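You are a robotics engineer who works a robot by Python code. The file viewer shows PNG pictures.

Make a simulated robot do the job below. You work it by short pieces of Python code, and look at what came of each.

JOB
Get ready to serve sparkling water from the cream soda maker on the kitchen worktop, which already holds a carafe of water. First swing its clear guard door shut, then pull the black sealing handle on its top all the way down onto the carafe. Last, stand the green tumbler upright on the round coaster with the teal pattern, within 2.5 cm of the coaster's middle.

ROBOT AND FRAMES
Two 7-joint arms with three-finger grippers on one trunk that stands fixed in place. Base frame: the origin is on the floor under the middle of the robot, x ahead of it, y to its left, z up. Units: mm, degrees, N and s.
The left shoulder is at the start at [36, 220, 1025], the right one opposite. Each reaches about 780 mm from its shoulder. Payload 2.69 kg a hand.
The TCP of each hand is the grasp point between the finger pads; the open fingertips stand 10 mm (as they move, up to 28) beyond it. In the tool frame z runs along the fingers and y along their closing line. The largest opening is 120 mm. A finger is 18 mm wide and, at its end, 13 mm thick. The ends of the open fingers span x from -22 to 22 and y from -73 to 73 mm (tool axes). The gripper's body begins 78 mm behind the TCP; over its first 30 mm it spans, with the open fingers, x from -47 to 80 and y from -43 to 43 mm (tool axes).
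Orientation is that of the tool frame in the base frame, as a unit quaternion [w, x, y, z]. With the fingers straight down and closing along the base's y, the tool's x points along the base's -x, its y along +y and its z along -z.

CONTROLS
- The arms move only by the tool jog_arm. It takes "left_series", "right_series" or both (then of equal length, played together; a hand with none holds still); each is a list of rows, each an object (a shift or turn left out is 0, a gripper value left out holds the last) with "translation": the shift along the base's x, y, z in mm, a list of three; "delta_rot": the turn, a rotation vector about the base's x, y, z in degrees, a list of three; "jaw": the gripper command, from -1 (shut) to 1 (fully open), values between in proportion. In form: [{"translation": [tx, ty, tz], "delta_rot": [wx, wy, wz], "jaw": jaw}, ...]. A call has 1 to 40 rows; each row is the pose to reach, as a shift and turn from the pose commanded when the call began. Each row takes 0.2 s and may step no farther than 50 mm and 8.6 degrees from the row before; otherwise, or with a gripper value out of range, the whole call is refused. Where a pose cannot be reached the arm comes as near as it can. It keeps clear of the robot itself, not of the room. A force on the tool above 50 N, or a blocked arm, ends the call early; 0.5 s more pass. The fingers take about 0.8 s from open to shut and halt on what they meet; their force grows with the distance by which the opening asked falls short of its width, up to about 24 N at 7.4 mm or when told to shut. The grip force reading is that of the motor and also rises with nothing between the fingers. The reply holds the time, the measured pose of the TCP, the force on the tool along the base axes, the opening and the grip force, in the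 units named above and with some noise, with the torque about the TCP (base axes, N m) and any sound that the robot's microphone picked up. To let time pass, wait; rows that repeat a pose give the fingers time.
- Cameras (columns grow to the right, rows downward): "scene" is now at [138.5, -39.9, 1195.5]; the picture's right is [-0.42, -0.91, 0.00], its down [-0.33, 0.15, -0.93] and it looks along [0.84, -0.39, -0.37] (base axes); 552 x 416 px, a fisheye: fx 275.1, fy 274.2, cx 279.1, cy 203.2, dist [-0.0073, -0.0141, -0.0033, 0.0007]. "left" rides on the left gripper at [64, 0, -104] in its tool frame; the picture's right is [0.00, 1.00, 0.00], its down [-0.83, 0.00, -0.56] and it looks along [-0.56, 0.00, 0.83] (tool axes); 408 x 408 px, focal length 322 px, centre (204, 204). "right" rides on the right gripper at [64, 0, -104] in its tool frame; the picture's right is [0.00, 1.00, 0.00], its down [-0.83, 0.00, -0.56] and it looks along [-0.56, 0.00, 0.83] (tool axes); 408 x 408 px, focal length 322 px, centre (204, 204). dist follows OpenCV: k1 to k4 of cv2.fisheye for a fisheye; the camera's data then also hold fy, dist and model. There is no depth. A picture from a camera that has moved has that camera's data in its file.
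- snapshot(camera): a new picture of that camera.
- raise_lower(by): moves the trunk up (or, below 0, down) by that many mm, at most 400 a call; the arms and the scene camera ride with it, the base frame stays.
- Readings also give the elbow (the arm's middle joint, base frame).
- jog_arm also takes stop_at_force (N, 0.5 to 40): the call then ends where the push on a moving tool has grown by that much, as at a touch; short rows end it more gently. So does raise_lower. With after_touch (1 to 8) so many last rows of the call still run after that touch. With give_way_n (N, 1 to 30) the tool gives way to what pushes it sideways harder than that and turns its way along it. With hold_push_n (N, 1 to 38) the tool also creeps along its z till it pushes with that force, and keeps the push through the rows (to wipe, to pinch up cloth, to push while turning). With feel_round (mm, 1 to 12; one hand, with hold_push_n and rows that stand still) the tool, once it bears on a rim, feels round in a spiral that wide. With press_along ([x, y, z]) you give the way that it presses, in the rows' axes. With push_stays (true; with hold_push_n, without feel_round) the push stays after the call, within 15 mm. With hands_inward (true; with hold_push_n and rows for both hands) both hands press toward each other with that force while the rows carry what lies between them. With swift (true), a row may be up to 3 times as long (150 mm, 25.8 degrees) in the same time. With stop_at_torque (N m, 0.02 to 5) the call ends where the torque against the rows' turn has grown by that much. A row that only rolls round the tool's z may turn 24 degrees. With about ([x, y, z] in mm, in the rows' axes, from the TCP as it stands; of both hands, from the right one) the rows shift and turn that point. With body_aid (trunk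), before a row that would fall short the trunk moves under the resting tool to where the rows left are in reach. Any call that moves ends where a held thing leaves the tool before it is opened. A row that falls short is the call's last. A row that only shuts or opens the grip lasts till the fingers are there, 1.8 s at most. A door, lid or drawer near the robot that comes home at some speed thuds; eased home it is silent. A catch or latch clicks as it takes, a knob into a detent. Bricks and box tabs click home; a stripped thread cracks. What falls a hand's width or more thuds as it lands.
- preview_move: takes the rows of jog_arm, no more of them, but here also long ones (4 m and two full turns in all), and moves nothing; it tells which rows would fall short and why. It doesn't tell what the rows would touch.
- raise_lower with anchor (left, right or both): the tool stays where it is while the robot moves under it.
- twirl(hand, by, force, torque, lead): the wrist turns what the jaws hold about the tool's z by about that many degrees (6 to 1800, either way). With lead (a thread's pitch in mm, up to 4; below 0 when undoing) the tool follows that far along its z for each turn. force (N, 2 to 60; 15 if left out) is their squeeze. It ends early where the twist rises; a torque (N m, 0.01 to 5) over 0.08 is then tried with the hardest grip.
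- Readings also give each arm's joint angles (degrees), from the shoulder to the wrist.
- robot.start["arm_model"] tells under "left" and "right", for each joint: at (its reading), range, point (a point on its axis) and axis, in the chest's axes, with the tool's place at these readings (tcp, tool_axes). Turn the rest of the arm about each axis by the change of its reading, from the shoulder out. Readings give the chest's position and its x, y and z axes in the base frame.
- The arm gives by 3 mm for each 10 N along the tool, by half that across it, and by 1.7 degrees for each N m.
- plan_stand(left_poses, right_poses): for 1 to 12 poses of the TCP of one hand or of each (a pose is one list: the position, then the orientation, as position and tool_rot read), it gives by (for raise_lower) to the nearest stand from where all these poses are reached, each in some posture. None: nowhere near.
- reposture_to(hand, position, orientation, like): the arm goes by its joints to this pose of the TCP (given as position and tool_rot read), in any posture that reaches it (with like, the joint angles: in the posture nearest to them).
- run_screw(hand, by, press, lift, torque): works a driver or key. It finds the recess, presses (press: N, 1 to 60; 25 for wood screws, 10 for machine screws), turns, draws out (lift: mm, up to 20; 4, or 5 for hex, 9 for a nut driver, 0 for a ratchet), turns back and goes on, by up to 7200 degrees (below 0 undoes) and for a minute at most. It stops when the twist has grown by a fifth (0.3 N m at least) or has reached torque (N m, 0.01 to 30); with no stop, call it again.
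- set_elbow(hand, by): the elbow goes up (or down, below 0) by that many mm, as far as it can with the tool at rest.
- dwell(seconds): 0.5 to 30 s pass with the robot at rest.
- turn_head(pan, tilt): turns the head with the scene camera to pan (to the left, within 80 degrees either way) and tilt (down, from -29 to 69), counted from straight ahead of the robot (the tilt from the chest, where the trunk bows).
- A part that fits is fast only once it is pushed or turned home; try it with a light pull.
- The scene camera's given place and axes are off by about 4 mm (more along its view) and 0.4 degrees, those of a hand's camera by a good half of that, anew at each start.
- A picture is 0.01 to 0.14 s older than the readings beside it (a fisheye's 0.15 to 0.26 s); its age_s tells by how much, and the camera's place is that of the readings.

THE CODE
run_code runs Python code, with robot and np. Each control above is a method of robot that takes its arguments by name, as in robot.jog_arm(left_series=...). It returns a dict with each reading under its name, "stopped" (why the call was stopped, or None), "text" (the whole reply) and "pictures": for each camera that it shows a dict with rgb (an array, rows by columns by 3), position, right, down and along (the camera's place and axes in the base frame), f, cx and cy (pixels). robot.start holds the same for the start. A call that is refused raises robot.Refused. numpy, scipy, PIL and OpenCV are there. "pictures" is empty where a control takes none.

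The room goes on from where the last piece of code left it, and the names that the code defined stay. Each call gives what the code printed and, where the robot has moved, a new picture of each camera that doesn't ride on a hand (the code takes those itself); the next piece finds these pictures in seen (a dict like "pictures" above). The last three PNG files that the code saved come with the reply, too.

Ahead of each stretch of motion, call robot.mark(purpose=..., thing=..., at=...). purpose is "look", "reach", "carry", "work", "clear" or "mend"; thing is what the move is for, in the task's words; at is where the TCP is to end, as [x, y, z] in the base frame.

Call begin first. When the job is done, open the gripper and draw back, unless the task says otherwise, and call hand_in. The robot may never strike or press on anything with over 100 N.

Request:
begin()

```text
The code runs in /workdir/runs/start0.
clock: 0.0
left_position: [340.4, 219.8, 1137.5]
left_tool_rot: [0.001, -0.001, 1.0, 0.0]
left_wrist_force: [-0.8, 0.6, -0.5]
left_torque: [0.0, -0.04, -0.04]
left_grip_width: 119.8
left_gripper_force: 0.0
left_joint angles: [169.6, 39.0, 70.4, 85.1, -45.4, -113.8, 47.7]
left_elbow: [164.4, 381.9, 1229.7]
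right_position: [343.1, -220.3, 1136.6]
right_tool_rot: [0.0, 0.0, 1.0, 0.0]
right_wrist_force: [-0.6, 0.0, 1.1]
right_torque: [0.03, -0.02, -0.01]
right_grip_width: 120.3
right_gripper_force: 0.1
right_joint angles: [169.6, 38.3, 69.4, 84.2, -45.5, -113.4, 46.6]
right_elbow: [167.0, -378.8, 1232.7]
trunk travel left (down, up): [-390.0, 48.0]
chest position: [17.0, 0.3, 1032.0]
chest axes: [[0.9434, 0.0, -0.3317], [0.0, 1.0, 0.0], [0.3317, 0.0, 0.9434]]
head pan, tilt: [-25.1, 21.5]
at 0 s; pictures: scene
```

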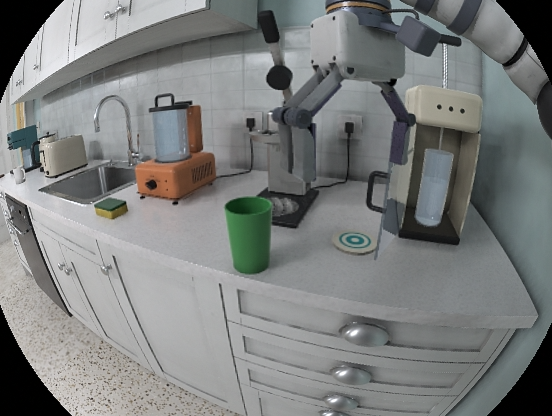

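```python
from PIL import Image
import cv2, json
print(robot.start.keys())
print(robot.start['arm_model'])
def save(p,name,scale=2,crop=None):
    im=Image.fromarray(p['rgb'])
    if crop: im=im.crop(crop)
    im=im.resize((int(im.width*scale),int(im.height*scale)),Image.LANCZOS); im.save(name)
S0=robot.snapshot(camera='scene')['pictures']['scene']
R0=robot.snapshot(camera='right')['pictures']['right']
L0=robot.snapshot(camera='left')['pictures']['left']
for p in (S0,R0,L0): print({k:v for k,v in p.items() if k!='rgb'})
save(S0,'s0.png',4,(260,0,552,300)); save(R0,'r0.png'); save(L0,'l0.png')
```

```text
dict_keys(['stopped', 'text', 'clock', 'left_position', 'left_tool_rot', 'left_wrist_force', 'left_torque', 'left_grip_width', 'left_gripper_force', 'left_joint angles', 'left_elbow', 'right_position', 'right_tool_rot', 'right_wrist_force', 'right_torque', 'right_grip_width', 'right_gripper_force', 'right_joint angles', 'right_elbow', 'trunk travel left (down, up)', 'chest position', 'chest axes', 'head pan, tilt', 'pictures', 'arm_model'])
{'left': {'at': [169.6, 38.99, 70.4, 85.13, -45.4, -113.76, 47.69], 'range': [[-66.0, 170.0], [-23.0, 147.0], [-147.0, 147.0], [2.0, 144.0], [-164.0, 164.0], [-115.0, 115.0], [-172.0, 172.0]], 'point': [[20.0, 154.2, 0.0], [20.0, 220.2, 0.0], [32.3, 275.2, 66.8], [73.3, 382.7, 237.4], [114.6, 344.0, 308.1], [196.4, 220.4, 415.1], [214.7, 220.4, 363.2]], 'axis': [[0.0, -1.0, 0.0], [-0.9836, 0.0, 0.1806], [-0.1404, -0.6291, -0.7645], [0.8884, 0.2608, -0.3777], [-0.4474, 0.6762, -0.5853], [-0.697, -0.6737, -0.2456], [-0.3326, 0.0003, 0.9431]], 'slides': [False, False, False, False, False, False, False], 'tcp': [269.7, 220.3, 207.2], 'tool_axes': [[-0.9431, -0.0008, -0.3326], [-0.0006, 1.0, -0.0005], [0.3326, -0.0003, -0.9431]]}, 'right':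 {'at': [169.6, 38.33, 69.4, 84.17, -45.47, -113.36, 46.63], 'range': [[-66.0, 170.0], [-23.0, 147.0], [-147.0, 147.0], [2.0, 144.0], [-164.0, 164.0], [-115.0, 115.0], [-172.0, 172.0]], 'point': [[20.0, -154.2, 0.0], [20.0, -220.2, 0.0], [32.4, -274.4, 67.4], [74.0, -380.1, 239.0], [116.5, -342.2, 309.5], [201.2, -220.2, 416.1], [219.4, -220.2, 364.2]], 'axis': [[0.0, -1.0, 0.0], [0.9836, 0.0, -0.1806], [0.1417, -0.6202, 0.7715], [-0.8812, 0.276, 0.3837], [0.463, 0.6675, 0.5832], [0.6859, -0.6866, 0.2413], [0.3319, 0.0, -0.9433]], 'slides': [False, False, False, False, False, False, False], 'tcp': [274.3, -220.2, 208.2], 'tool_axes': [[-0.9433, -0.0001, -0.3319], [-0.0001, 1.0, 0.0], [0.3319, 0.0, -0.9433]]}}
{'position': array([ 138.5,  -39.9, 1195.5]), 'right': array([-0.4236, -0.9059,  0.    ]), 'down': array([-0.3313,  0.1549, -0.9307]), 'along': array([ 0.8431, -0.3942, -0.3658]), 'f': 275.1, 'cx': 279.1, 'cy': 203.2, 'fy': 274.2, 'dist': array([-0.0073, -0.0141, -0.0033,  0.0007]), 'model': 'fisheye', 'age_s': 0.207}
{'position': array([ 279.7, -219.2, 1240.9]), 'right': array([-3.9e-03,  1.0e+00, -2.0e-04]), 'down': array([0.8309, 0.0034, 0.5564]), 'along': array([ 0.5564,  0.002 , -0.8309]), 'f': 322.1, 'cx': 204.0, 'cy': 204.0, 'age_s': 0.033}
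{'position': array([ 274.3,  219.2, 1240.9]), 'right': array([5.3e-03, 1.0e+00, 9.0e-04]), 'down': array([ 0.8305, -0.0049,  0.5569]), 'along': array([ 0.5569, -0.0022, -0.8305]), 'f': 322.1, 'cx': 204.0, 'cy': 204.0, 'age_s': 0.043}
at 0 s; pictures: s0.png, r0.png, l0.png
```

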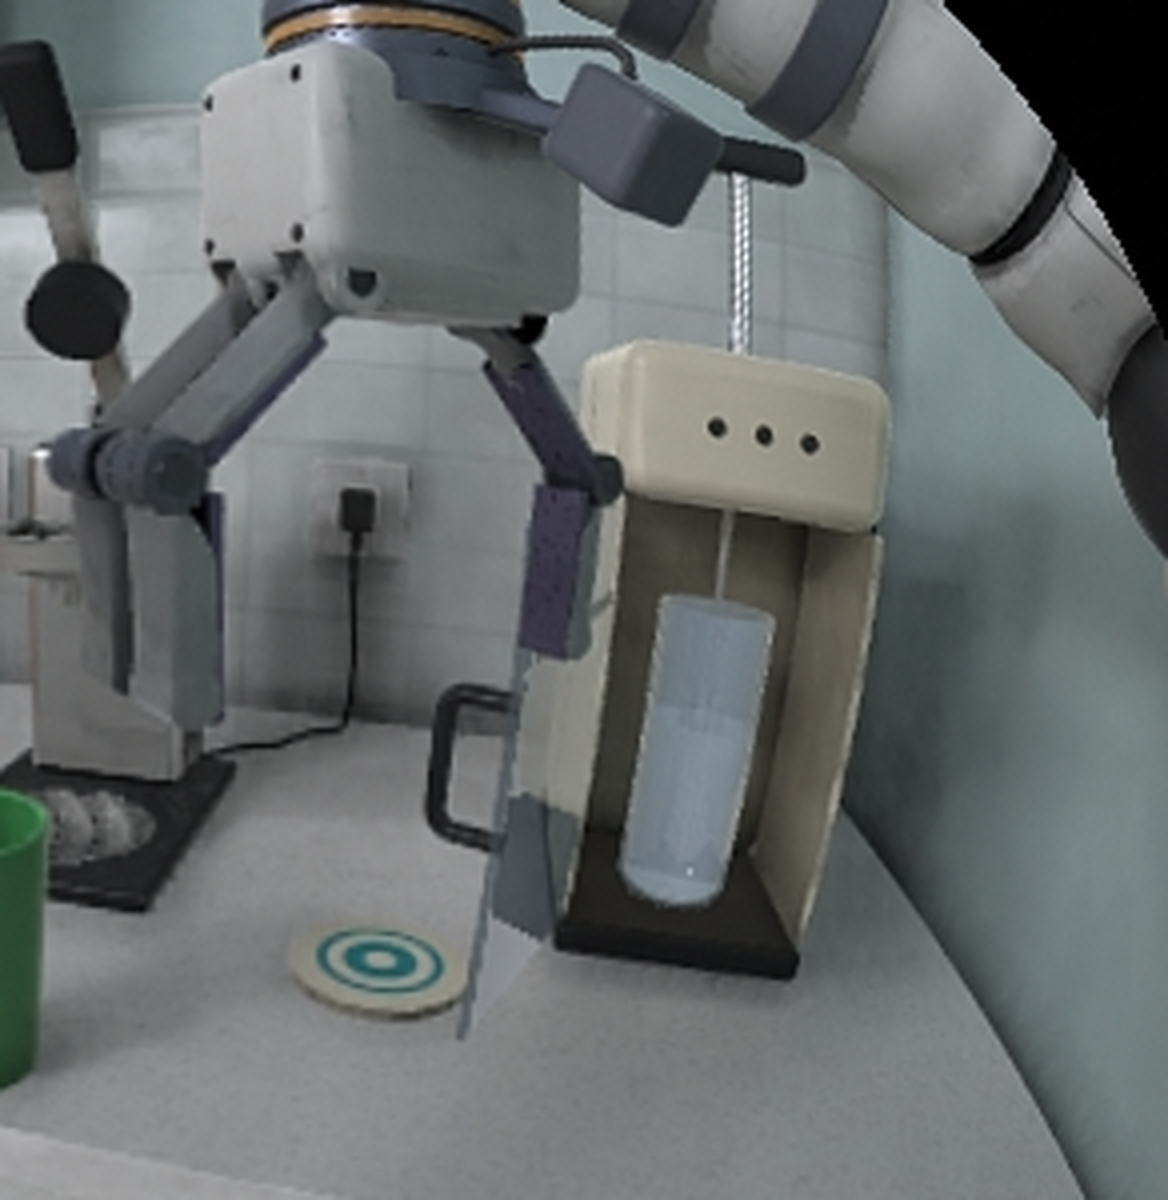

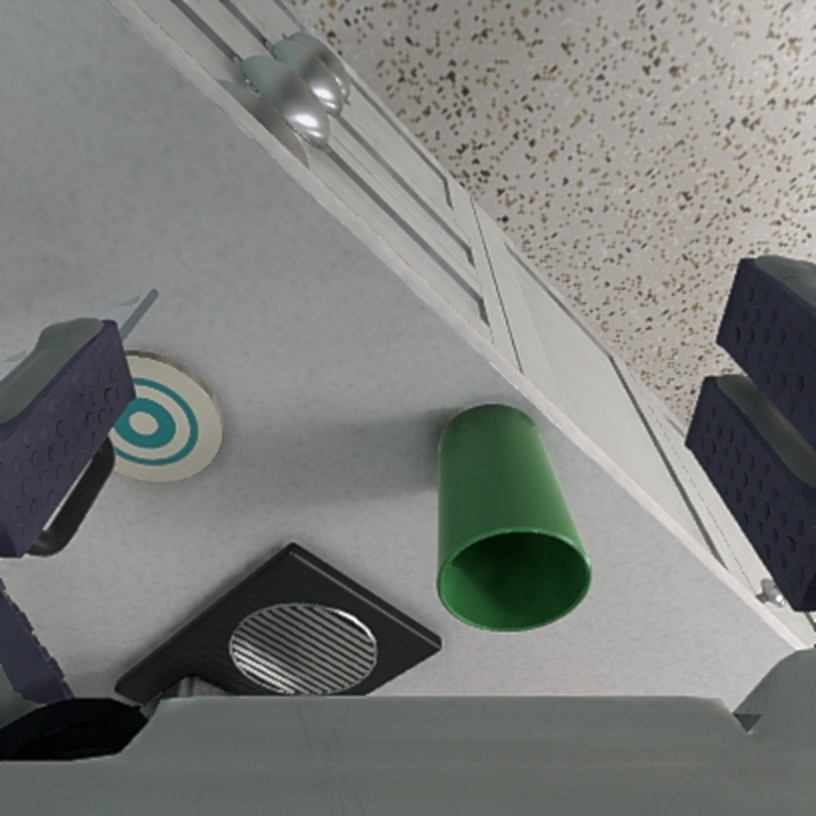

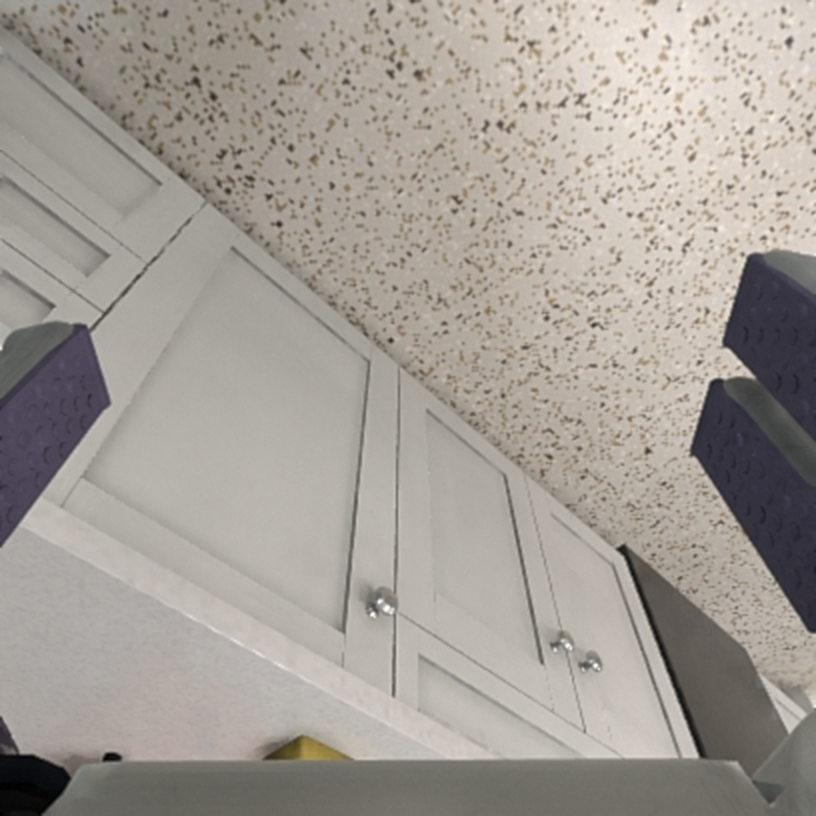

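```python
def ray(p,u,v):
    if p.get('model')=='fisheye':
        K=np.array([[p['f'],0,p['cx']],[0,p['fy'],p['cy']],[0,0,1.]])
        xd=(u-p['cx'])/p['f']; yd=(v-p['cy'])/p['fy']; td=np.hypot(xd,yd); t=td; k=p['dist']
        for _ in range(30): t=td/(1+k[0]*t**2+k[1]*t**4+k[2]*t**6+k[3]*t**8)
        s=np.sin(t)/max(td,1e-9); d=np.array([xd*s,yd*s,np.cos(t)])
    else:
        d=np.array([(u-p['cx'])/p['f'],(v-p['cy'])/p['f'],1.])
    w=d[0]*np.array(p['right'])+d[1]*np.array(p['down'])+d[2]*np.array(p['along'])
    return np.array(p['position'],float),w/np.linalg.norm(w)
def proj(p,X):
    X=np.atleast_2d(X)-np.array(p['position'])
    x=X@p['right'];y=X@p['down'];z=X@p['along']
    if p.get('model')=='fisheye':
        r=np.hypot(x,y);t=np.arctan2(r,z);k=p['dist'];td=t*(1+k[0]*t**2+k[1]*t**4+k[2]*t**6+k[3]*t**8)
        return np.stack([p['cx']+p['f']*td*x/r,p['cy']+p['fy']*td*y/r],1)
    return np.stack([p['cx']+p['f']*x/z,p['cy']+p['f']*y/z],1)
def tri(*obs):
    A=np.zeros((3,3));b=np.zeros(3);rs=[ray(*o) for o in obs]
    for o,d in rs:
        M=np.eye(3)-np.outer(d,d);A+=M;b+=M@o
    X=np.linalg.solve(A,b)
    return X.round(1),[round(float(np.linalg.norm(np.cross(X-o,d))),1) for o,d in rs]
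def onz(p,u,v,z):
    o,d=ray(p,u,v);return (o+d*(z-o[2])/d[2]).round(1)
def sc(u,v,s=4,x0=260,y0=0): return (x0+(u+.5)/s-.5,y0+(v+.5)/s-.5)
def h(u,v): return ((u+.5)/2-.5,(v+.5)/2-.5)
print('coaster',tri((S0,*sc(380,961)),(R0,*h(142,423))))
print('door corner',tri((S0,*sc(462,1037)),(R0,*h(155,291))))
print('press corner',tri((S0,*sc(147,905)),(R0,*h(293,545))))
save(S0,'a.png',8,(200,170,320,290)); save(S0,'b.png',8,(340,130,480,280)); save(S0,'c.png',8,(380,10,510,150))
```

```text
coaster (array([ 496.6, -373.5,  933.7]), [0.4, 0.4])
door corner (array([ 406.3, -342.1,  949.5]), [0.6, 0.6])
press corner (array([ 590.8, -292.9,  940.1]), [1.6, 1.6])
at 0 s; pictures: a.png, b.png, c.png
```

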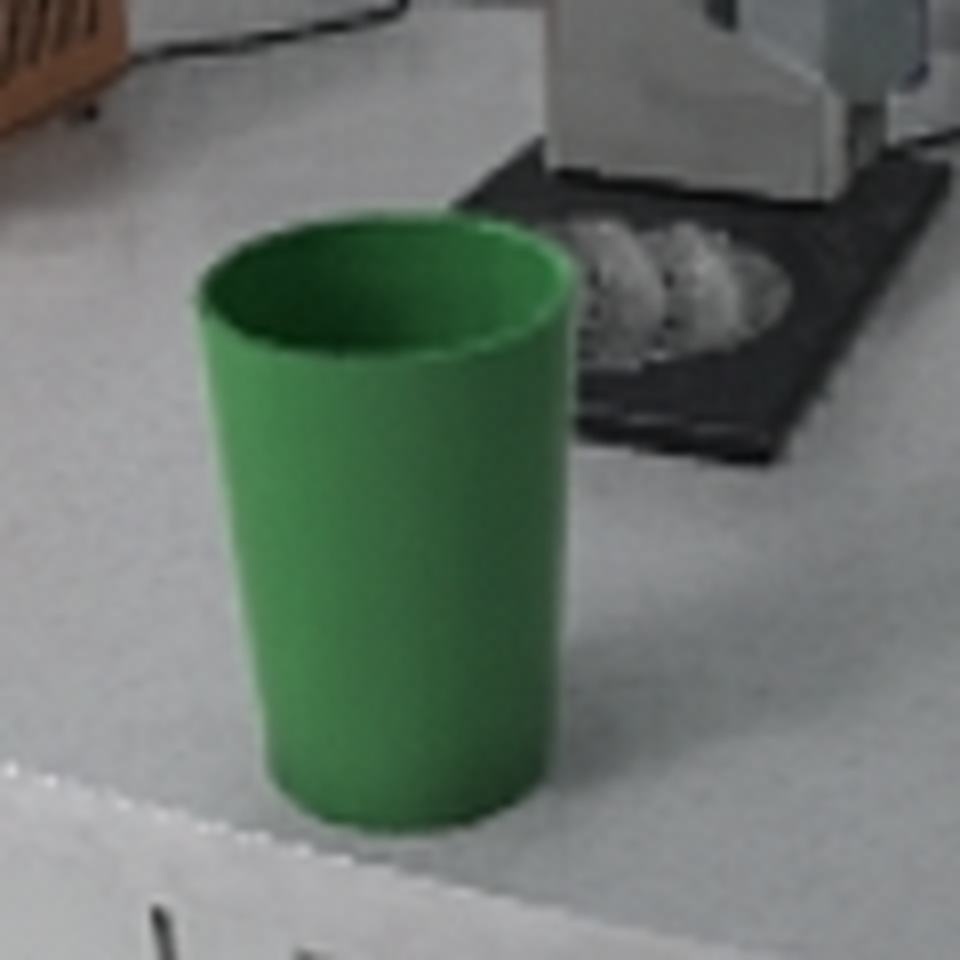

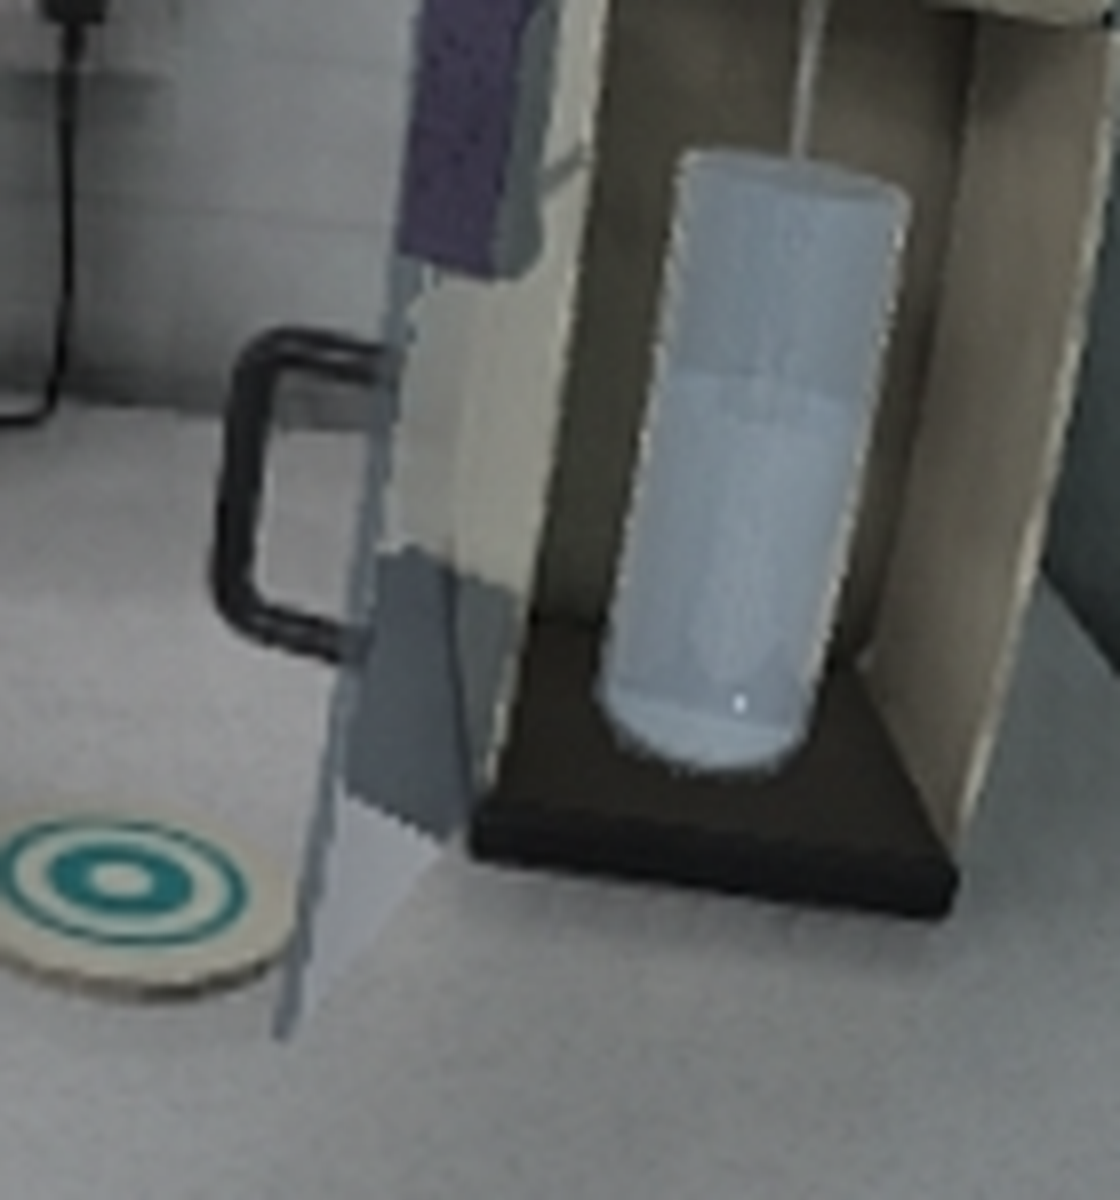

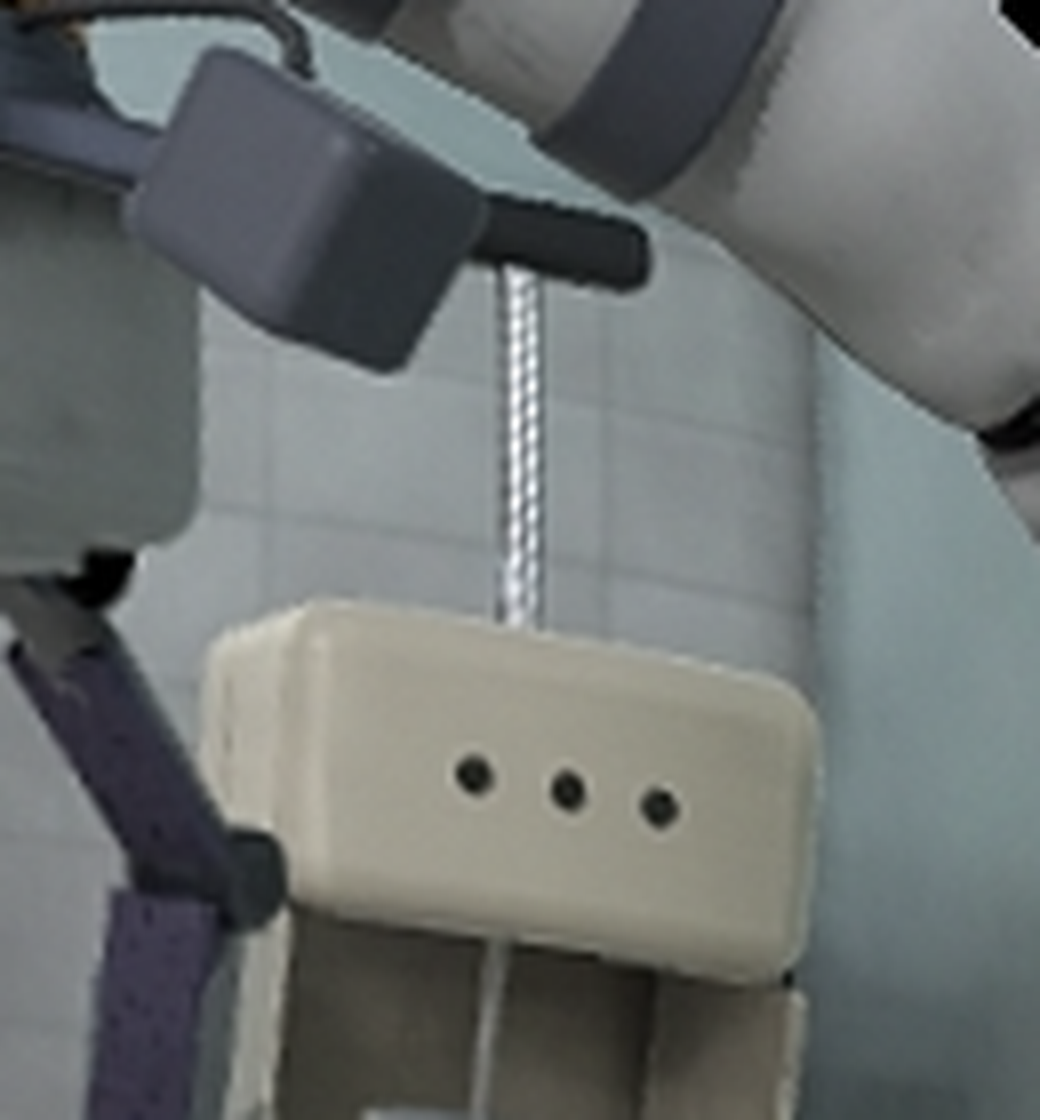

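```python
b=lambda u,v: sc(u,v,8,340,130); a=lambda u,v: sc(u,v,8,200,170); c=lambda u,v: sc(u,v,8,380,10)
print('cup rim',tri((S0,*a(388,287)),(R0,*h(514,579))))
for z in (922,927,932):
    print(z,'base FL',onz(S0,*b(470,857),z),'FR',onz(S0,*b(950,920),z), 'cup front',onz(S0,*a(405,832),z),onz(R0,*h(488,404),z))
for z in (927,):
    print('edge',onz(R0,*h(125,0),z),onz(R0,*h(500,372),z),onz(R0,*h(790,652),z), onz(S0,*a(0,770),z), onz(S0,*a(700,950),z),onz(L0,*h(40,525),z),onz(L0,*h(450,755),z))
    print('right wall',onz(S0,*sc(843,808),z),onz(S0,*sc(1085,1195),z),onz(S0,537,316,z))
    print('back wall',onz(S0,*sc(430,728),z),onz(S0,*sc(20,685),z))
print('handle bottom bend',tri((S0,*b(240,610)),(R0,*h(105,450))),'top bend',tri((S0,*b(260,360)),(R0,*h(50,542))))
```

```text
cup rim (array([ 519.2, -166.4, 1033. ]), [2.9, 2.9])
922 base FL [ 475.8 -486.1  922. ] FR [ 371.7 -588.7  922. ] cup front [ 497.2 -154.3  922. ] [ 489.8 -171.3  922. ]
927 base FL [ 469.7 -477.9  927. ] FR [ 367.4 -578.7  927. ] cup front [ 490.7 -152.2  927. ] [ 486.6 -172.1  927. ]
932 base FL [ 463.5 -469.8  932. ] FR [ 363.1 -568.7  932. ] cup front [ 484.1 -150.1  932. ] [ 483.3 -172.8  932. ]
edge [ 288. -336.  927.] [ 464.9 -166.8  927. ] [718.7  81.9 927. ] [545.4 -77.4 927. ] [ 431. -190.  927.] [576.9 -28.  927. ] [867.9 254.4 927. ]
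right wall [ 503.4 -905.9  927. ] [ 150.  -537.3  927. ] [ 119.  -497.4  927. ]
back wall [ 814.4 -696.1  927. ] [1089.5 -423.1  927. ]
handle bottom bend (array([ 438. , -341.4, 1034.4]), [0.7, 0.7]) top bend (array([ 435.9, -337.7, 1087.9]), [0.1, 0.1])
at 0 s; pictures: none, as the robot has not moved
```

```python
from scipy.spatial.transform import Rotation as Rot
U=np.array([0.714,0.700,0]);U/=np.linalg.norm(U);N=np.array([-U[1],U[0],0]);Z=np.array([0,0,1.])
O=np.array([469.7,-477.9,0])
def loc(X): X=np.array(X)-O; return np.array([X@U,X@N,X[2]]).round(1)
def glob(u,n,z): return O+u*U+n*N+z*Z
def onpl(p,uv,P,nrm):
    o,d=ray(p,*uv);return o+d*((P-o)@nrm)/(d@nrm)
for nm,uv in dict(doortop=b(585,155),baseTL=b(478,805),baseTR=b(957,865),headBL=c(295,905),headBR=c(795,985),headTL=c(310,600),headTR=c(815,690),btn1=c(474,776),btn2=c(567,791),btn3=c(659,807),sideTR=c(803,995)).items():
    print(nm,loc(onpl(S0,uv,O,N)))
for nm,uv in dict(rodbase=c(520,628),rodtop=c(520,265),bar=c(520,235),tube_top=c(497,940),tube_low=b(800,160),carafe_front=b(715,772)).items():
    print(nm,loc(onpl(S0,uv,glob(-72,0,0),U)))
print('head back left',loc(onpl(S0,c(205,660),O,U)))
print('cam',loc(S0['position']),'sh',loc([36,-220,1025]),'elbow',loc([167,-379,1233]),'tcp',loc([343,-220,1137]))
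print('back',loc([814.4,-696.1,927]),loc([1089.5,-423.1,927]),'corner',loc(onpl(S0,c(815,400),np.array([814.4,-696.1,927]),N)))
print('side',loc([503.4,-905.9,927]),loc([150,-537,927]),loc([119,-497,927]))
print('cup',loc([519,-166,1033]),'coaster',loc([496.6,-373.5,933]),'door tip',loc([406.3,-342.1,949.5]),'handle',loc([437,-340,1060]))
r=robot.preview_move(right_series=[{"translation":[90,-110,-10],"delta_rot":[0,-45,0]}])
print(r)
save(S0,'a.png',4,(380,150,552,416))
```

```text
doortop [  -1.6    0.  1117.8]
baseTL [ 6.000e-01 -0.000e+00  9.426e+02]
baseTR [-140.7    0.   943.9]
headBL [  -4.4    0.  1169.9]
headBR [-138.9    0.  1170.8]
headTL [  -4.3   -0.  1244.6]
headTR [-138.6    0.  1244.8]
btn1 [ -47.5    0.  1207.5]
btn2 [ -71.9   -0.  1207.6]
btn3 [ -96.8    0.  1207.8]
sideTR [-141.5    0.  1168.7]
rodbase [ -72.   -60.9 1251.1]
rodtop [ -72.   -57.6 1353.2]
bar [ -72.   -55.8 1361.6]
tube_top [ -72.   -66.5 1165.4]
tube_low [ -72.   -64.3 1115.7]
carafe_front [-72.  -37.  945.5]
head back left [   0.  -234.9 1240.1]
cam [  70.1  544.6 1195.5] sh [-129.1  487.8 1025. ] elbow [-146.9  282.5 1233. ] tcp [  90.1  272.9 1137. ]
back [  93.4 -397.1  927. ] [ 480.9 -394.8  927. ] corner [-290.6 -397.1 1409.5]
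side [-275.6 -329.2  927. ] [-269.7  181.6  927. ] [-263.8  231.9  927. ]
cup [ 253.6  188.2 1033. ] coaster [ 92.3  55.7 933. ] door tip [ 49.8 141.4 949.5] handle [  73.2  121.4 1060. ]
{'stopped': None, 'text': 'every row is in reach', 'every row is in reach': '', 'pictures': {}}
at 0 s; pictures: scene, a.png
```

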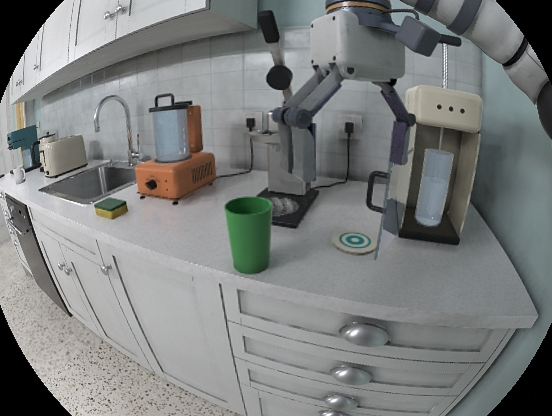

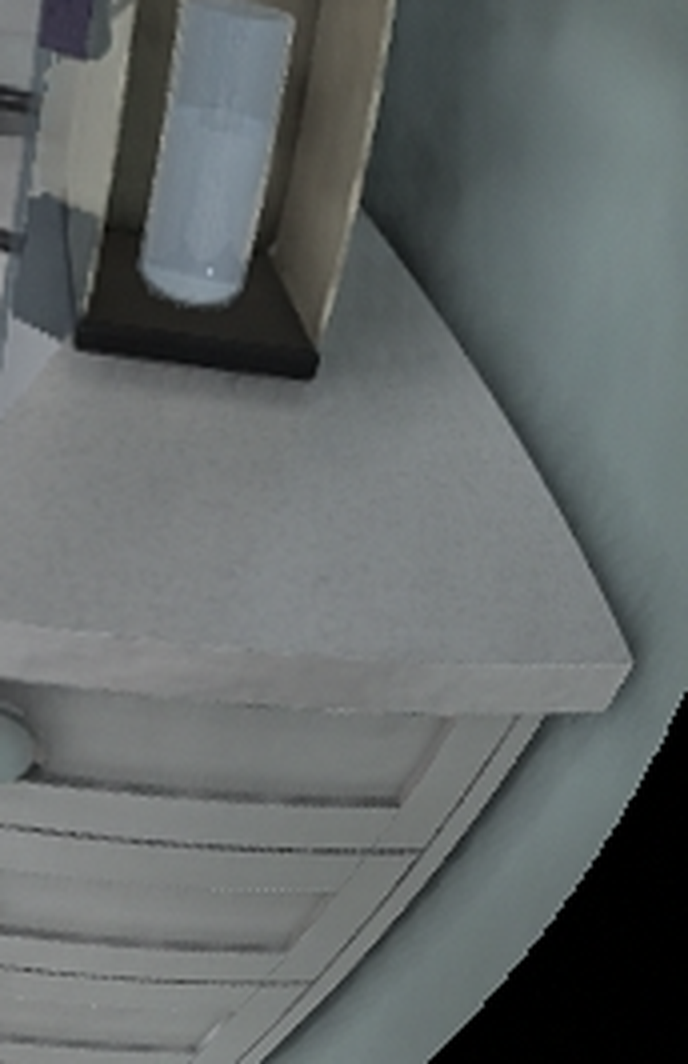

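```python
AM=robot.start['arm_model']['right']
AT=np.array(AM['at']);PT=np.array(AM['point']);AX=np.array(AM['axis']);AX/=np.linalg.norm(AX,axis=1)[:,None];RG=np.array(AM['range'])
CH=[np.array(robot.start['chest position']),np.array(robot.start['chest axes']).T]
def fk(q,ch=None):
    ch=ch or CH
    R=np.eye(3);t=np.zeros(3);P=[];A=[]
    for i in range(7):
        P.append(R@PT[i]+t);A.append(R@AX[i])
        Ri=Rot.from_rotvec(AX[i]*np.radians(q[i]-AT[i])).as_matrix()
        t=t+R@(PT[i]-Ri@PT[i]);R=R@Ri
    p=R@np.array(AM['tcp'])+t;T=R@np.array(AM['tool_axes']).T
    c0,C=ch
    return C@p+c0,C@T,np.array(P)@C.T+c0,np.array(A)@C.T
def ik(q,p,T,it=40):
    q=np.array(q,float)
    for _ in range(it):
        pp,TT,P,A=fk(q)
        e=np.r_[(p-pp)/1000,0.3*Rot.from_matrix(T@TT.T).as_rotvec()]
        if np.linalg.norm(e)<1e-4:break
        J=np.r_[np.cross(A,pp-P).T/1000,0.3*A.T]
        free=np.ones(7,bool)
        for k in range(3):
            Jf=J*free
            dq=np.degrees(Jf.T@np.linalg.solve(Jf@Jf.T+1e-5*np.eye(6),e))
            bad=((q>=RG[:,1])&(dq>0))|((q<=RG[:,0])&(dq<0))
            if not bad.any():break
            free&=~bad
        dq*=min(1,10/max(abs(dq).max(),1e-9))
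        q=np.clip(q+dq,RG[:,0],RG[:,1])
    return q,np.linalg.norm(e)*1000
def Q2M(q): return Rot.from_quat([q[1],q[2],q[3],q[0]]).as_matrix()
def M2Q(M): x=Rot.from_matrix(M).as_quat();return [x[3],x[0],x[1],x[2]]
def ori(az,pitch,roll=0):
    # fingers toward azimuth az, pitch degrees below level; roll 0: camera underneath / toward robot
    D=np.diag([-1.,1,-1])
    return Rot.from_euler('z',az,degrees=True).as_matrix()@Rot.from_euler('y',-(90-pitch),degrees=True).as_matrix()@D@Rot.from_euler('z',roll,degrees=True).as_matrix()
def interp(p0,T0,p1,T1,n):
    rv=Rot.from_matrix(T1@T0.T).as_rotvec()
    return [(p0+(p1-p0)*k/n,Rot.from_rotvec(rv*k/n).as_matrix()@T0) for k in range(1,n+1)]
def sim(q,keys,n=10,show=True):
    p,T,_,_=fk(q);out=[]
    for (p1,T1) in keys:
        mu=1e9;me=0
        for pp,TT in interp(p,T,p1,T1,n):
            q,e=ik(q,pp,TT);P=fk(q)[2];mu=min(mu,loc(P[3])[0]);me=max(me,e)
        p,T=p1,T1
        if show: print('tcp',loc(p),'q',q.round(),'elb',loc(P[3]).round(),'wr',loc(P[5]).round(),'minu',mu,'err',round(me,1))
    return q
q0=np.array(robot.start['right_joint angles'])
print(fk(q0)[0],fk(q0)[2][3])
for az0,az1,pit in ((-90,-90,45),(-80,-80,55),(-70,-70,60),(-90,-70,30),(-90,-90,10)):
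    print(az0,az1,pit)
    q=sim(q0,[(glob(80,100,1100),ori(az0,pit)),(glob(0,110,1100),ori(az0,pit)),(glob(-70,80,1100),ori((az0+az1)/2,pit)),(glob(-95,25,1100),ori(az1,pit)),(glob(-70,90,1200),ori(az1,pit/2)),(glob(-72,30,1362),ori(-60,10)),(glob(-72,-60,1380),ori(-60,10)),(glob(-72,-60,1290),ori(-60,10))])
```

```text
[ 344.73742136 -219.92738634 1137.34600926] [ 166.12946182 -379.6717894  1232.99944166]
-90 -90 45
tcp [  80.  100. 1100.] q [ 162.   24.   47.   74.  -82. -113.  113.] elb [ -69.  288. 1230.] wr [ 189.  211. 1256.] minu -150.3 err 0.1
tcp [  -0.  110. 1100.] q [ 170.   38.   45.   92.  -86. -115.  116.] elb [-146.  276. 1227.] wr [ 116.  214. 1251.] minu -145.6 err 10.9
tcp [ -70.   80. 1100.] q [ 170.   49.   45.   90.  -97. -115.  107.] elb [-188.  258. 1197.] wr [  61.  164. 1244.] minu -187.6 err 36.2
tcp [ -95.   25. 1100.] q [ 170.   55.   48.   86. -106. -115.   96.] elb [-211.  252. 1177.] wr [  18.  130. 1254.] minu -210.9 err 33.8
tcp [ -70.   90. 1200.] q [ 170.   31.   38.   75. -108. -115.   95.] elb [-120.  288. 1239.] wr [ 119.  170. 1282.] minu -203.1 err 70.9
tcp [ -72.   30. 1362.] q [ 170.   51.   83.   81. -144. -106.   47.] elb [-201.  266. 1203.] wr [ -18.  240. 1400.] minu -200.9 err 69.6
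tcp [ -72.  -60. 1380.] q [ 164.   42.   82.   51. -145.  -86.   40.] elb [-153.  266. 1215.] wr [ -18.  150. 1418.] minu -197.8 err 0.0
tcp [ -72.  -60. 1290.] q [ 160.   58.   80.   79. -147.  -93.   53.] elb [-209.  240. 1159.] wr [ -18.  150. 1328.] minu -208.8 err 0.0
-80 -80 55
tcp [  80.  100. 1100.] q [ 165.   30.   49.   77.  -79. -108.  105.] elb [-103.  281. 1231.] wr [ 152.  204. 1280.] minu -152.8 err 0.1
tcp [  -0.  110. 1100.] q [ 170.   47.   55.   93.  -86. -115.  106.] elb [-180.  264. 1206.] wr [  75.  211. 1278.] minu -180.2 err 6.4
tcp [ -70.   80. 1100.] q [ 170.   57.   55.   91.  -96. -115.   95.] elb [-219.  252. 1172.] wr [  17.  163. 1270.] minu -219.1 err 31.6
tcp [ -95.   25. 1100.] q [ 170.   61.   56.   84. -103. -115.   84.] elb [-232.  249. 1160.] wr [ -22.  127. 1280.] minu -231.7 err 29.2
tcp [ -70.   90. 1200.] q [ 170.   45.   54.   85. -117. -115.   86.] elb [-173.  266. 1211.] wr [  70.  189. 1299.] minu -226.8 err 72.8
tcp [ -72.   30. 1362.] q [ 170.   51.   83.   81. -144. -106.   47.] elb [-201.  266. 1203.] wr [ -18.  240. 1400.] minu -204.1 err 67.7
tcp [ -72.  -60. 1380.] q [ 164.   42.   82.   51. -145.  -86.   40.] elb [-153.  266. 1215.] wr [ -18.  150. 1418.] minu -197.7 err 0.0
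tcp [ -72.  -60. 1290.] q [ 160.   58.   80.   79. -148.  -93.   53.] elb [-209.  240. 1159.] wr [ -18.  150. 1328.] minu -208.7 err 0.0
-70 -70 60
tcp [  80.  100. 1100.] q [ 167.   35.   52.   79.  -78. -104.   96.] elb [-126.  276. 1227.] wr [ 126.  200. 1291.] minu -155.8 err 0.0
tcp [  -0.  110. 1100.] q [ 170.   52.   60.   95.  -85. -115.   97.] elb [-201.  258. 1191.] wr [  46.  210. 1291.] minu -201.2 err 0.0
tcp [ -70.   80. 1100.] q [ 170.   62.   61.   93.  -95. -115.   85.] elb [-238.  250. 1156.] wr [ -14.  165. 1281.] minu -237.8 err 25.3
tcp [ -95.   25. 1100.] q [ 170.   64.   61.   83. -101. -115.   73.] elb [-244.  249. 1149.] wr [ -50.  125. 1291.] minu -244.0 err 23.0
tcp [ -70.   90. 1200.] q [ 170.   57.   66.   97. -122. -115.   78.] elb [-220.  255. 1177.] wr [  17.  217. 1302.] minu -242.3 err 62.2
tcp [ -72.   30. 1362.] q [ 170.   51.   83.   81. -144. -106.   47.] elb [-201.  266. 1203.] wr [ -18.  240. 1400.] minu -219.9 err 56.5
tcp [ -72.  -60. 1380.] q [ 164.   42.   82.   51. -145.  -86.   40.] elb [-153.  266. 1215.] wr [ -18.  150. 1418.] minu -197.7 err 0.0
tcp [ -72.  -60. 1290.] q [ 160.   58.   80.   79. -148.  -93.   53.] elb [-209.  240. 1159.] wr [ -18.  150. 1328.] minu -208.7 err 0.0
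-90 -70 30
tcp [  80.  100. 1100.] q [ 160.   20.   43.   81.  -90. -115.  118.] elb [ -50.  295. 1230.] wr [ 214.  236. 1210.] minu -150.5 err 0.0
tcp [  -0.  110. 1100.] q [ 170.   31.   39.   98.  -91. -115.  122.] elb [-121.  288. 1239.] wr [ 142.  239. 1204.] minu -121.1 err 12.0
tcp [ -70.   80. 1100.] q [ 170.   53.   46.  106. -113. -115.  106.] elb [-205.  253. 1182.] wr [  61.  206. 1198.] minu -204.6 err 42.0
tcp [ -95.   25. 1100.] q [ 170.   71.   57.  112. -128. -115.   84.] elb [-266.  247. 1120.] wr [ -16.  199. 1210.] minu -266.2 err 39.1
tcp [ -70.   90. 1200.] q [ 170.   63.   64.  111. -138. -115.   77.] elb [-242.  250. 1153.] wr [   9.  241. 1254.] minu -263.2 err 59.6
tcp [ -72.   30. 1362.] q [ 170.   51.   83.   81. -144. -106.   48.] elb [-201.  266. 1203.] wr [ -18.  240. 1400.] minu -240.3 err 51.8
tcp [ -72.  -60. 1380.] q [ 164.   42.   82.   51. -145.  -86.   40.] elb [-153.  266. 1215.] wr [ -18.  150. 1418.] minu -197.8 err 0.0
tcp [ -72.  -60. 1290.] q [ 160.   58.   80.   79. -147.  -93.   53.] elb [-209.  240. 1159.] wr [ -18.  150. 1328.] minu -208.8 err 0.0
-90 -90 10
tcp [  80.  100. 1100.] q [ 160.   11.   32.   87.  -95. -115.  124.] elb [ -14.  315. 1232.] wr [ 232.  255. 1138.] minu -150.8 err 0.0
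tcp [  -0.  110. 1100.] q [ 170.   21.   27.  107.  -96. -115.  131.] elb [ -83.  311. 1254.] wr [ 156.  262. 1135.] minu -82.9 err 4.6
tcp [ -70.   80. 1100.] q [ 170.   33.   23.  108. -108. -115.  128.] elb [-129.  280. 1231.] wr [ 108.  213. 1119.] minu -128.6 err 32.9
tcp [ -95.   25. 1100.] q [ 170.   46.   26.  104. -124. -115.  114.] elb [-179.  257. 1198.] wr [  68.  168. 1133.] minu -179.2 err 31.6
tcp [ -70.   90. 1200.] q [ 170.   26.   26.   88. -114. -115.  107.] elb [-103.  296. 1245.] wr [ 139.  183. 1204.] minu -171.2 err 72.9
tcp [ -72.   30. 1362.] q [ 170.   51.   83.   81. -144. -106.   48.] elb [-201.  266. 1203.] wr [ -18.  240. 1400.] minu -207.2 err 74.5
tcp [ -72.  -60. 1380.] q [ 164.   42.   82.   51. -145.  -86.   40.] elb [-153.  266. 1215.] wr [ -18.  150. 1418.] minu -197.8 err 0.0
tcp [ -72.  -60. 1290.] q [ 160.   58.   80.   79. -147.  -93.   53.] elb [-209.  240. 1159.] wr [ -18.  150. 1328.] minu -208.8 err 0.0
at 0 s; pictures: none, as the robot has not moved
```

```python
from scipy.optimize import least_squares, minimize
def best_pose(p,qs,fixpitch=None,azr=(-150,0),pr=(-30,90),m1=3,m6=3,ch=None):
    def az_p(q):
        T=fk(q,ch)[1];z=T[:,2];return np.degrees(np.arctan2(z[1],z[0])),np.degrees(np.arcsin(-z[2]))
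    cons=[{'type':'eq','fun':lambda q:(fk(q,ch)[0]-p)/10},
          {'type':'ineq','fun':lambda q:np.array([az_p(q)[0]-azr[0],azr[1]-az_p(q)[0],az_p(q)[1]-pr[0],pr[1]-az_p(q)[1]])}]
    bd=[tuple(r) for r in RG];bd[0]=(-60,170-m1);bd[5]=(-115+m6,115-m6)
    r=minimize(lambda q:-((fk(q,ch)[2][3]-O)@U)/10,qs,constraints=cons,bounds=bd,method='SLSQP',options=dict(maxiter=200))
    q=r.x;P=fk(q,ch)[2]
    return r.success,np.round(az_p(q)),q.round(),loc(P[3]).round(),loc(P[5]).round()
for tgt in ((-95,25,1100),(-95,25,1000),(-72,-58,1362),(-72,-58,1280)):
    print(tgt)
    for azr in ((-46,-44),(-61,-59),(-76,-74)):
        for pr in ((-1,1),(29,31),(59,61)):
            print('  ',*best_pose(glob(*tgt),np.array([165,55,60,85,-110,-105,80.]),azr=azr,pr=pr))
```

```text
(-95, 25, 1100)
   True [-44.   1.] [ 156.  102.   69.  137. -164.  -85.   80.] [-344.  292.  994.] [-101.  245. 1104.]
   True [-46.  31.] [  96.   84.  147.  119. -130. -107.   80.] [-297.  248. 1038.] [ -94.  214. 1214.]
   True [-46.  61.] [ 167.   72.   73.   87. -101. -112.   80.] [-267.  248. 1120.] [ -94.  132. 1293.]
   False [-60.   2.] [ 167.   83.   51.  136. -164. -112.  172.] [-297.  251. 1064.] [ -31.  260. 1111.]
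   True [-61.  31.] [ 164.   78.   69.  115. -130. -112.   80.] [-282.  247. 1091.] [ -45.  207. 1214.]
   False [-53.  58.] [ 167.   68.   70.   88. -103. -112.  172.] [-256.  246. 1131.] [ -67.  140. 1293.]
   False [-65.  20.] [ 167.   65.   57.  115. -133. -112.  172.] [-242.  243. 1140.] [  21.  223. 1199.]
   False [-68.  35.] [ 167.   64.   61.  103. -121. -112.  172.] [-241.  244. 1143.] [   4.  184. 1240.]
   False [-70.  61.] [ 167.   57.   61.   75.  -98. -112.  172.] [-214.  248. 1169.] [ -21.  114. 1302.]
(-95, 25, 1000)
   False [-44.   7.] [  53.  107.  147.  144. -164.  -87.  -63.] [-341.  299. 1096.] [ -76.  268. 1055.]
   True [-46.  31.] [ 167.   98.   57.  130. -138.  -95.   80.] [-331.  278. 1002.] [ -94.  214. 1114.]
   True [-46.  61.] [  94.   81.  142.  103. -113. -112.   80.] [-282.  239. 1031.] [ -94.  132. 1193.]
   False [-57.   7.] [ 167.   83.   38.  141. -164. -112.  172.] [-296.  250. 1059.] [ -26.  271. 1055.]
   True [-61.  31.] [  74.   84.  147.  126. -143. -111.   80.] [-295.  247. 1018.] [ -45.  207. 1114.]
   True [-61.  61.] [ 134.   80.   96.  101. -111. -112.   80.] [-276.  237. 1061.] [ -67.  128. 1193.]
   False [-64.  14.] [ 167.   70.   40.  130. -146. -112.  172.] [-260.  241. 1110.] [  10.  241. 1091.]
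   True [-76.  29.] [ 167.   71.   40.  119. -131. -111.   80.] [-263.  241. 1107.] [   3.  191. 1107.]
   True [-76.  61.] [ 154.   74.   69.   96. -107. -112.   80.] [-262.  236. 1092.] [ -41.  117. 1193.]
(-72, -58, 1362)
   True [-44.   1.] [ 131.   54.  140.   77. -164.  -86.   80.] [-167.  212. 1116.] [ -78.  162. 1366.]
   False [-44.  29.] [ 167.   28.   84.   12. -121.  -83.    6.] [-100.  305. 1252.] [ -74.  136. 1461.]
   False [-44.  52.] [ 167.   29.  100.   12. -133. -107.    5.] [-109.  306. 1254.] [ -90.  138. 1464.]
   True [-61.   1.] [ 150.   52.  101.   70. -164.  -90.   80.] [-172.  232. 1161.] [ -13.  154. 1366.]
   False [-59.  29.] [ 162.   24.   89.   12. -138.  -87.    6.] [ -75.  304. 1246.] [ -25.  133. 1450.]
   False [-56.  50.] [ 166.   24.   89.   11. -129. -109.    5.] [ -87.  315. 1257.] [ -49.  154. 1472.]
   True [-76.   1.] [ 156.   42.   82.   56. -164.  -94.   80.] [-133.  248. 1193.] [  40.  132. 1366.]
   False [-74.  29.] [ 161.   22.   69.   12. -129.  -92.    6.] [ -56.  300. 1238.] [  11.  127. 1434.]
   False [-60.  57.] [ 163.   25.   80.   11. -119. -111.    6.] [ -77.  301. 1244.] [ -28.  129. 1447.]
(-72, -58, 1280)
   True [-46.   1.] [ 111.   64.  147.   95. -164.  -87.   80.] [-205.  207. 1053.] [ -71.  162. 1284.]
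   True [-46.  31.] [ 137.   45.  142.   59. -164. -106.   80.] [-132.  222. 1146.] [ -71.  131. 1394.]
   False [-44.  58.] [ 161.   30.   93.   12. -124. -108.    5.] [ -99.  286. 1236.] [ -72.  100. 1430.]
   True [-61.   1.] [ 143.   64.   98.   90. -164.  -94.   80.] [-213.  222. 1114.] [ -13.  154. 1284.]
   True [-61.  31.] [ 143.   42.  124.   52. -164. -107.   80.] [-122.  232. 1167.] [ -22.  124. 1394.]
   False [-59.  55.] [ 162.   28.   80.   12. -119. -107.    5.] [ -86.  292. 1238.] [ -47.  110. 1435.]
   True [-76.   1.] [ 152.   54.   77.   78. -164. -102.   80.] [-176.  229. 1154.] [  40.  132. 1284.]
   True [-76.  31.] [ 149.   33.  108.   33. -164. -104.   80.] [ -85.  255. 1196.] [  24.  105. 1394.]
   False [-54.  58.] [ 162.   28.   79.   12. -114. -109.    7.] [ -86.  292. 1238.] [ -47.  110. 1435.]
at 0 s; pictures: none, as the robot has not moved
```

```python
import time
t=time.time()
qh=M2Q(ori(0,0))
for z in (1075,1025,925,825,725,635):
    out=[]
    for x in (790,810,830,860,900,950,1000):
        r=robot.plan_stand(right_poses=[[x,-220,z]+[float(v) for v in qh]])
        out.append((x,r.get('by',r['text'][:60])))
    print(z,out)
print(r,time.time()-t)
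```

```text
1075 [(790, -100.0), (810, None), (830, None), (860, None), (900, None), (950, None), (1000, None)]
1025 [(790, -100.0), (810, None), (830, None), (860, None), (900, None), (950, None), (1000, None)]
925 [(790, -200.0), (810, -200.0), (830, None), (860, None), (900, None), (950, None), (1000, None)]
825 [(790, -300.0), (810, -300.0), (830, -300.0), (860, None), (900, None), (950, None), (1000, None)]
725 [(790, -300.0), (810, -300.0), (830, -300.0), (860, -300.0), (900, None), (950, None), (1000, None)]
635 [(790, -300.0), (810, -300.0), (830, -300.0), (860, None), (900, None), (950, None), (1000, None)]
{'stopped': None, 'text': 'by: None', 'by': None, 'pictures': {}} 6.85006046295166
at 0 s; pictures: scene
```

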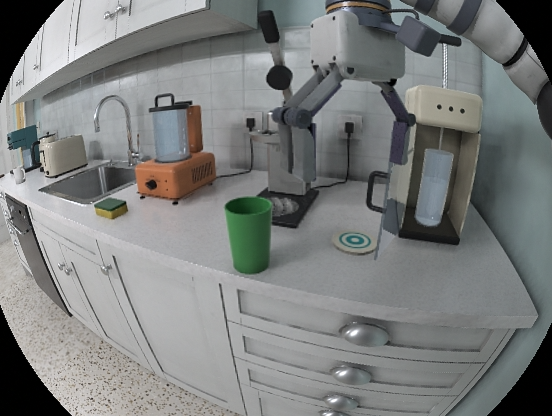

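```python
robot.mark(purpose="look",thing="cream soda maker",at=[343,-220,1137])
r=robot.turn_head(pan=-52,tilt=14)
print(r['text'])
S1=robot.snapshot(camera='scene')['pictures']['scene']
print({k:v for k,v in S1.items() if k!='rgb'})
save(S1,'a.png',2); save(S1,'b.png',5,(190,50,390,330))
```

```text
clock: 1.3
left_position: [340.4, 219.8, 1137.5]
left_tool_rot: [0.001, -0.001, 1.0, 0.0]
left_wrist_force: [0.3, -0.5, 0.8]
left_torque: [0.01, 0.01, 0.01]
left_grip_width: 119.8
left_gripper_force: 0.1
left_joint angles: [169.6, 39.0, 70.4, 85.1, -45.4, -113.8, 47.7]
left_elbow: [164.4, 381.9, 1229.7]
right_position: [343.1, -220.3, 1136.6]
right_tool_rot: [0.0, 0.0, 1.0, 0.0]
right_wrist_force: [0.3, -0.3, -0.2]
right_torque: [-0.01, 0.02, -0.01]
right_grip_width: 120.3
right_gripper_force: 0.0
right_joint angles: [169.6, 38.3, 69.4, 84.2, -45.5, -113.4, 46.6]
right_elbow: [167.0, -378.8, 1232.7]
trunk travel left (down, up): [-390.0, 48.0]
chest position: [17.0, 0.3, 1032.0]
chest axes: [[0.9434, 0.0, -0.3317], [0.0, 1.0, 0.0], [0.3317, 0.0, 0.9434]]
head pan, tilt: [-52.0, 14.1]
{'position': array([ 111.5,  -74.6, 1207.6]), 'right': array([-0.7883, -0.6154,  0.    ]), 'down': array([-0.1497,  0.1917, -0.97  ]), 'along': array([ 0.5969, -0.7646, -0.2432]), 'f': 275.1, 'cx': 279.1, 'cy': 203.2, 'fy': 274.2, 'dist': array([-0.0073, -0.0141, -0.0033,  0.0007]), 'model': 'fisheye', 'age_s': 0.217}
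at 1 s; pictures: scene, a.png, b.png
```

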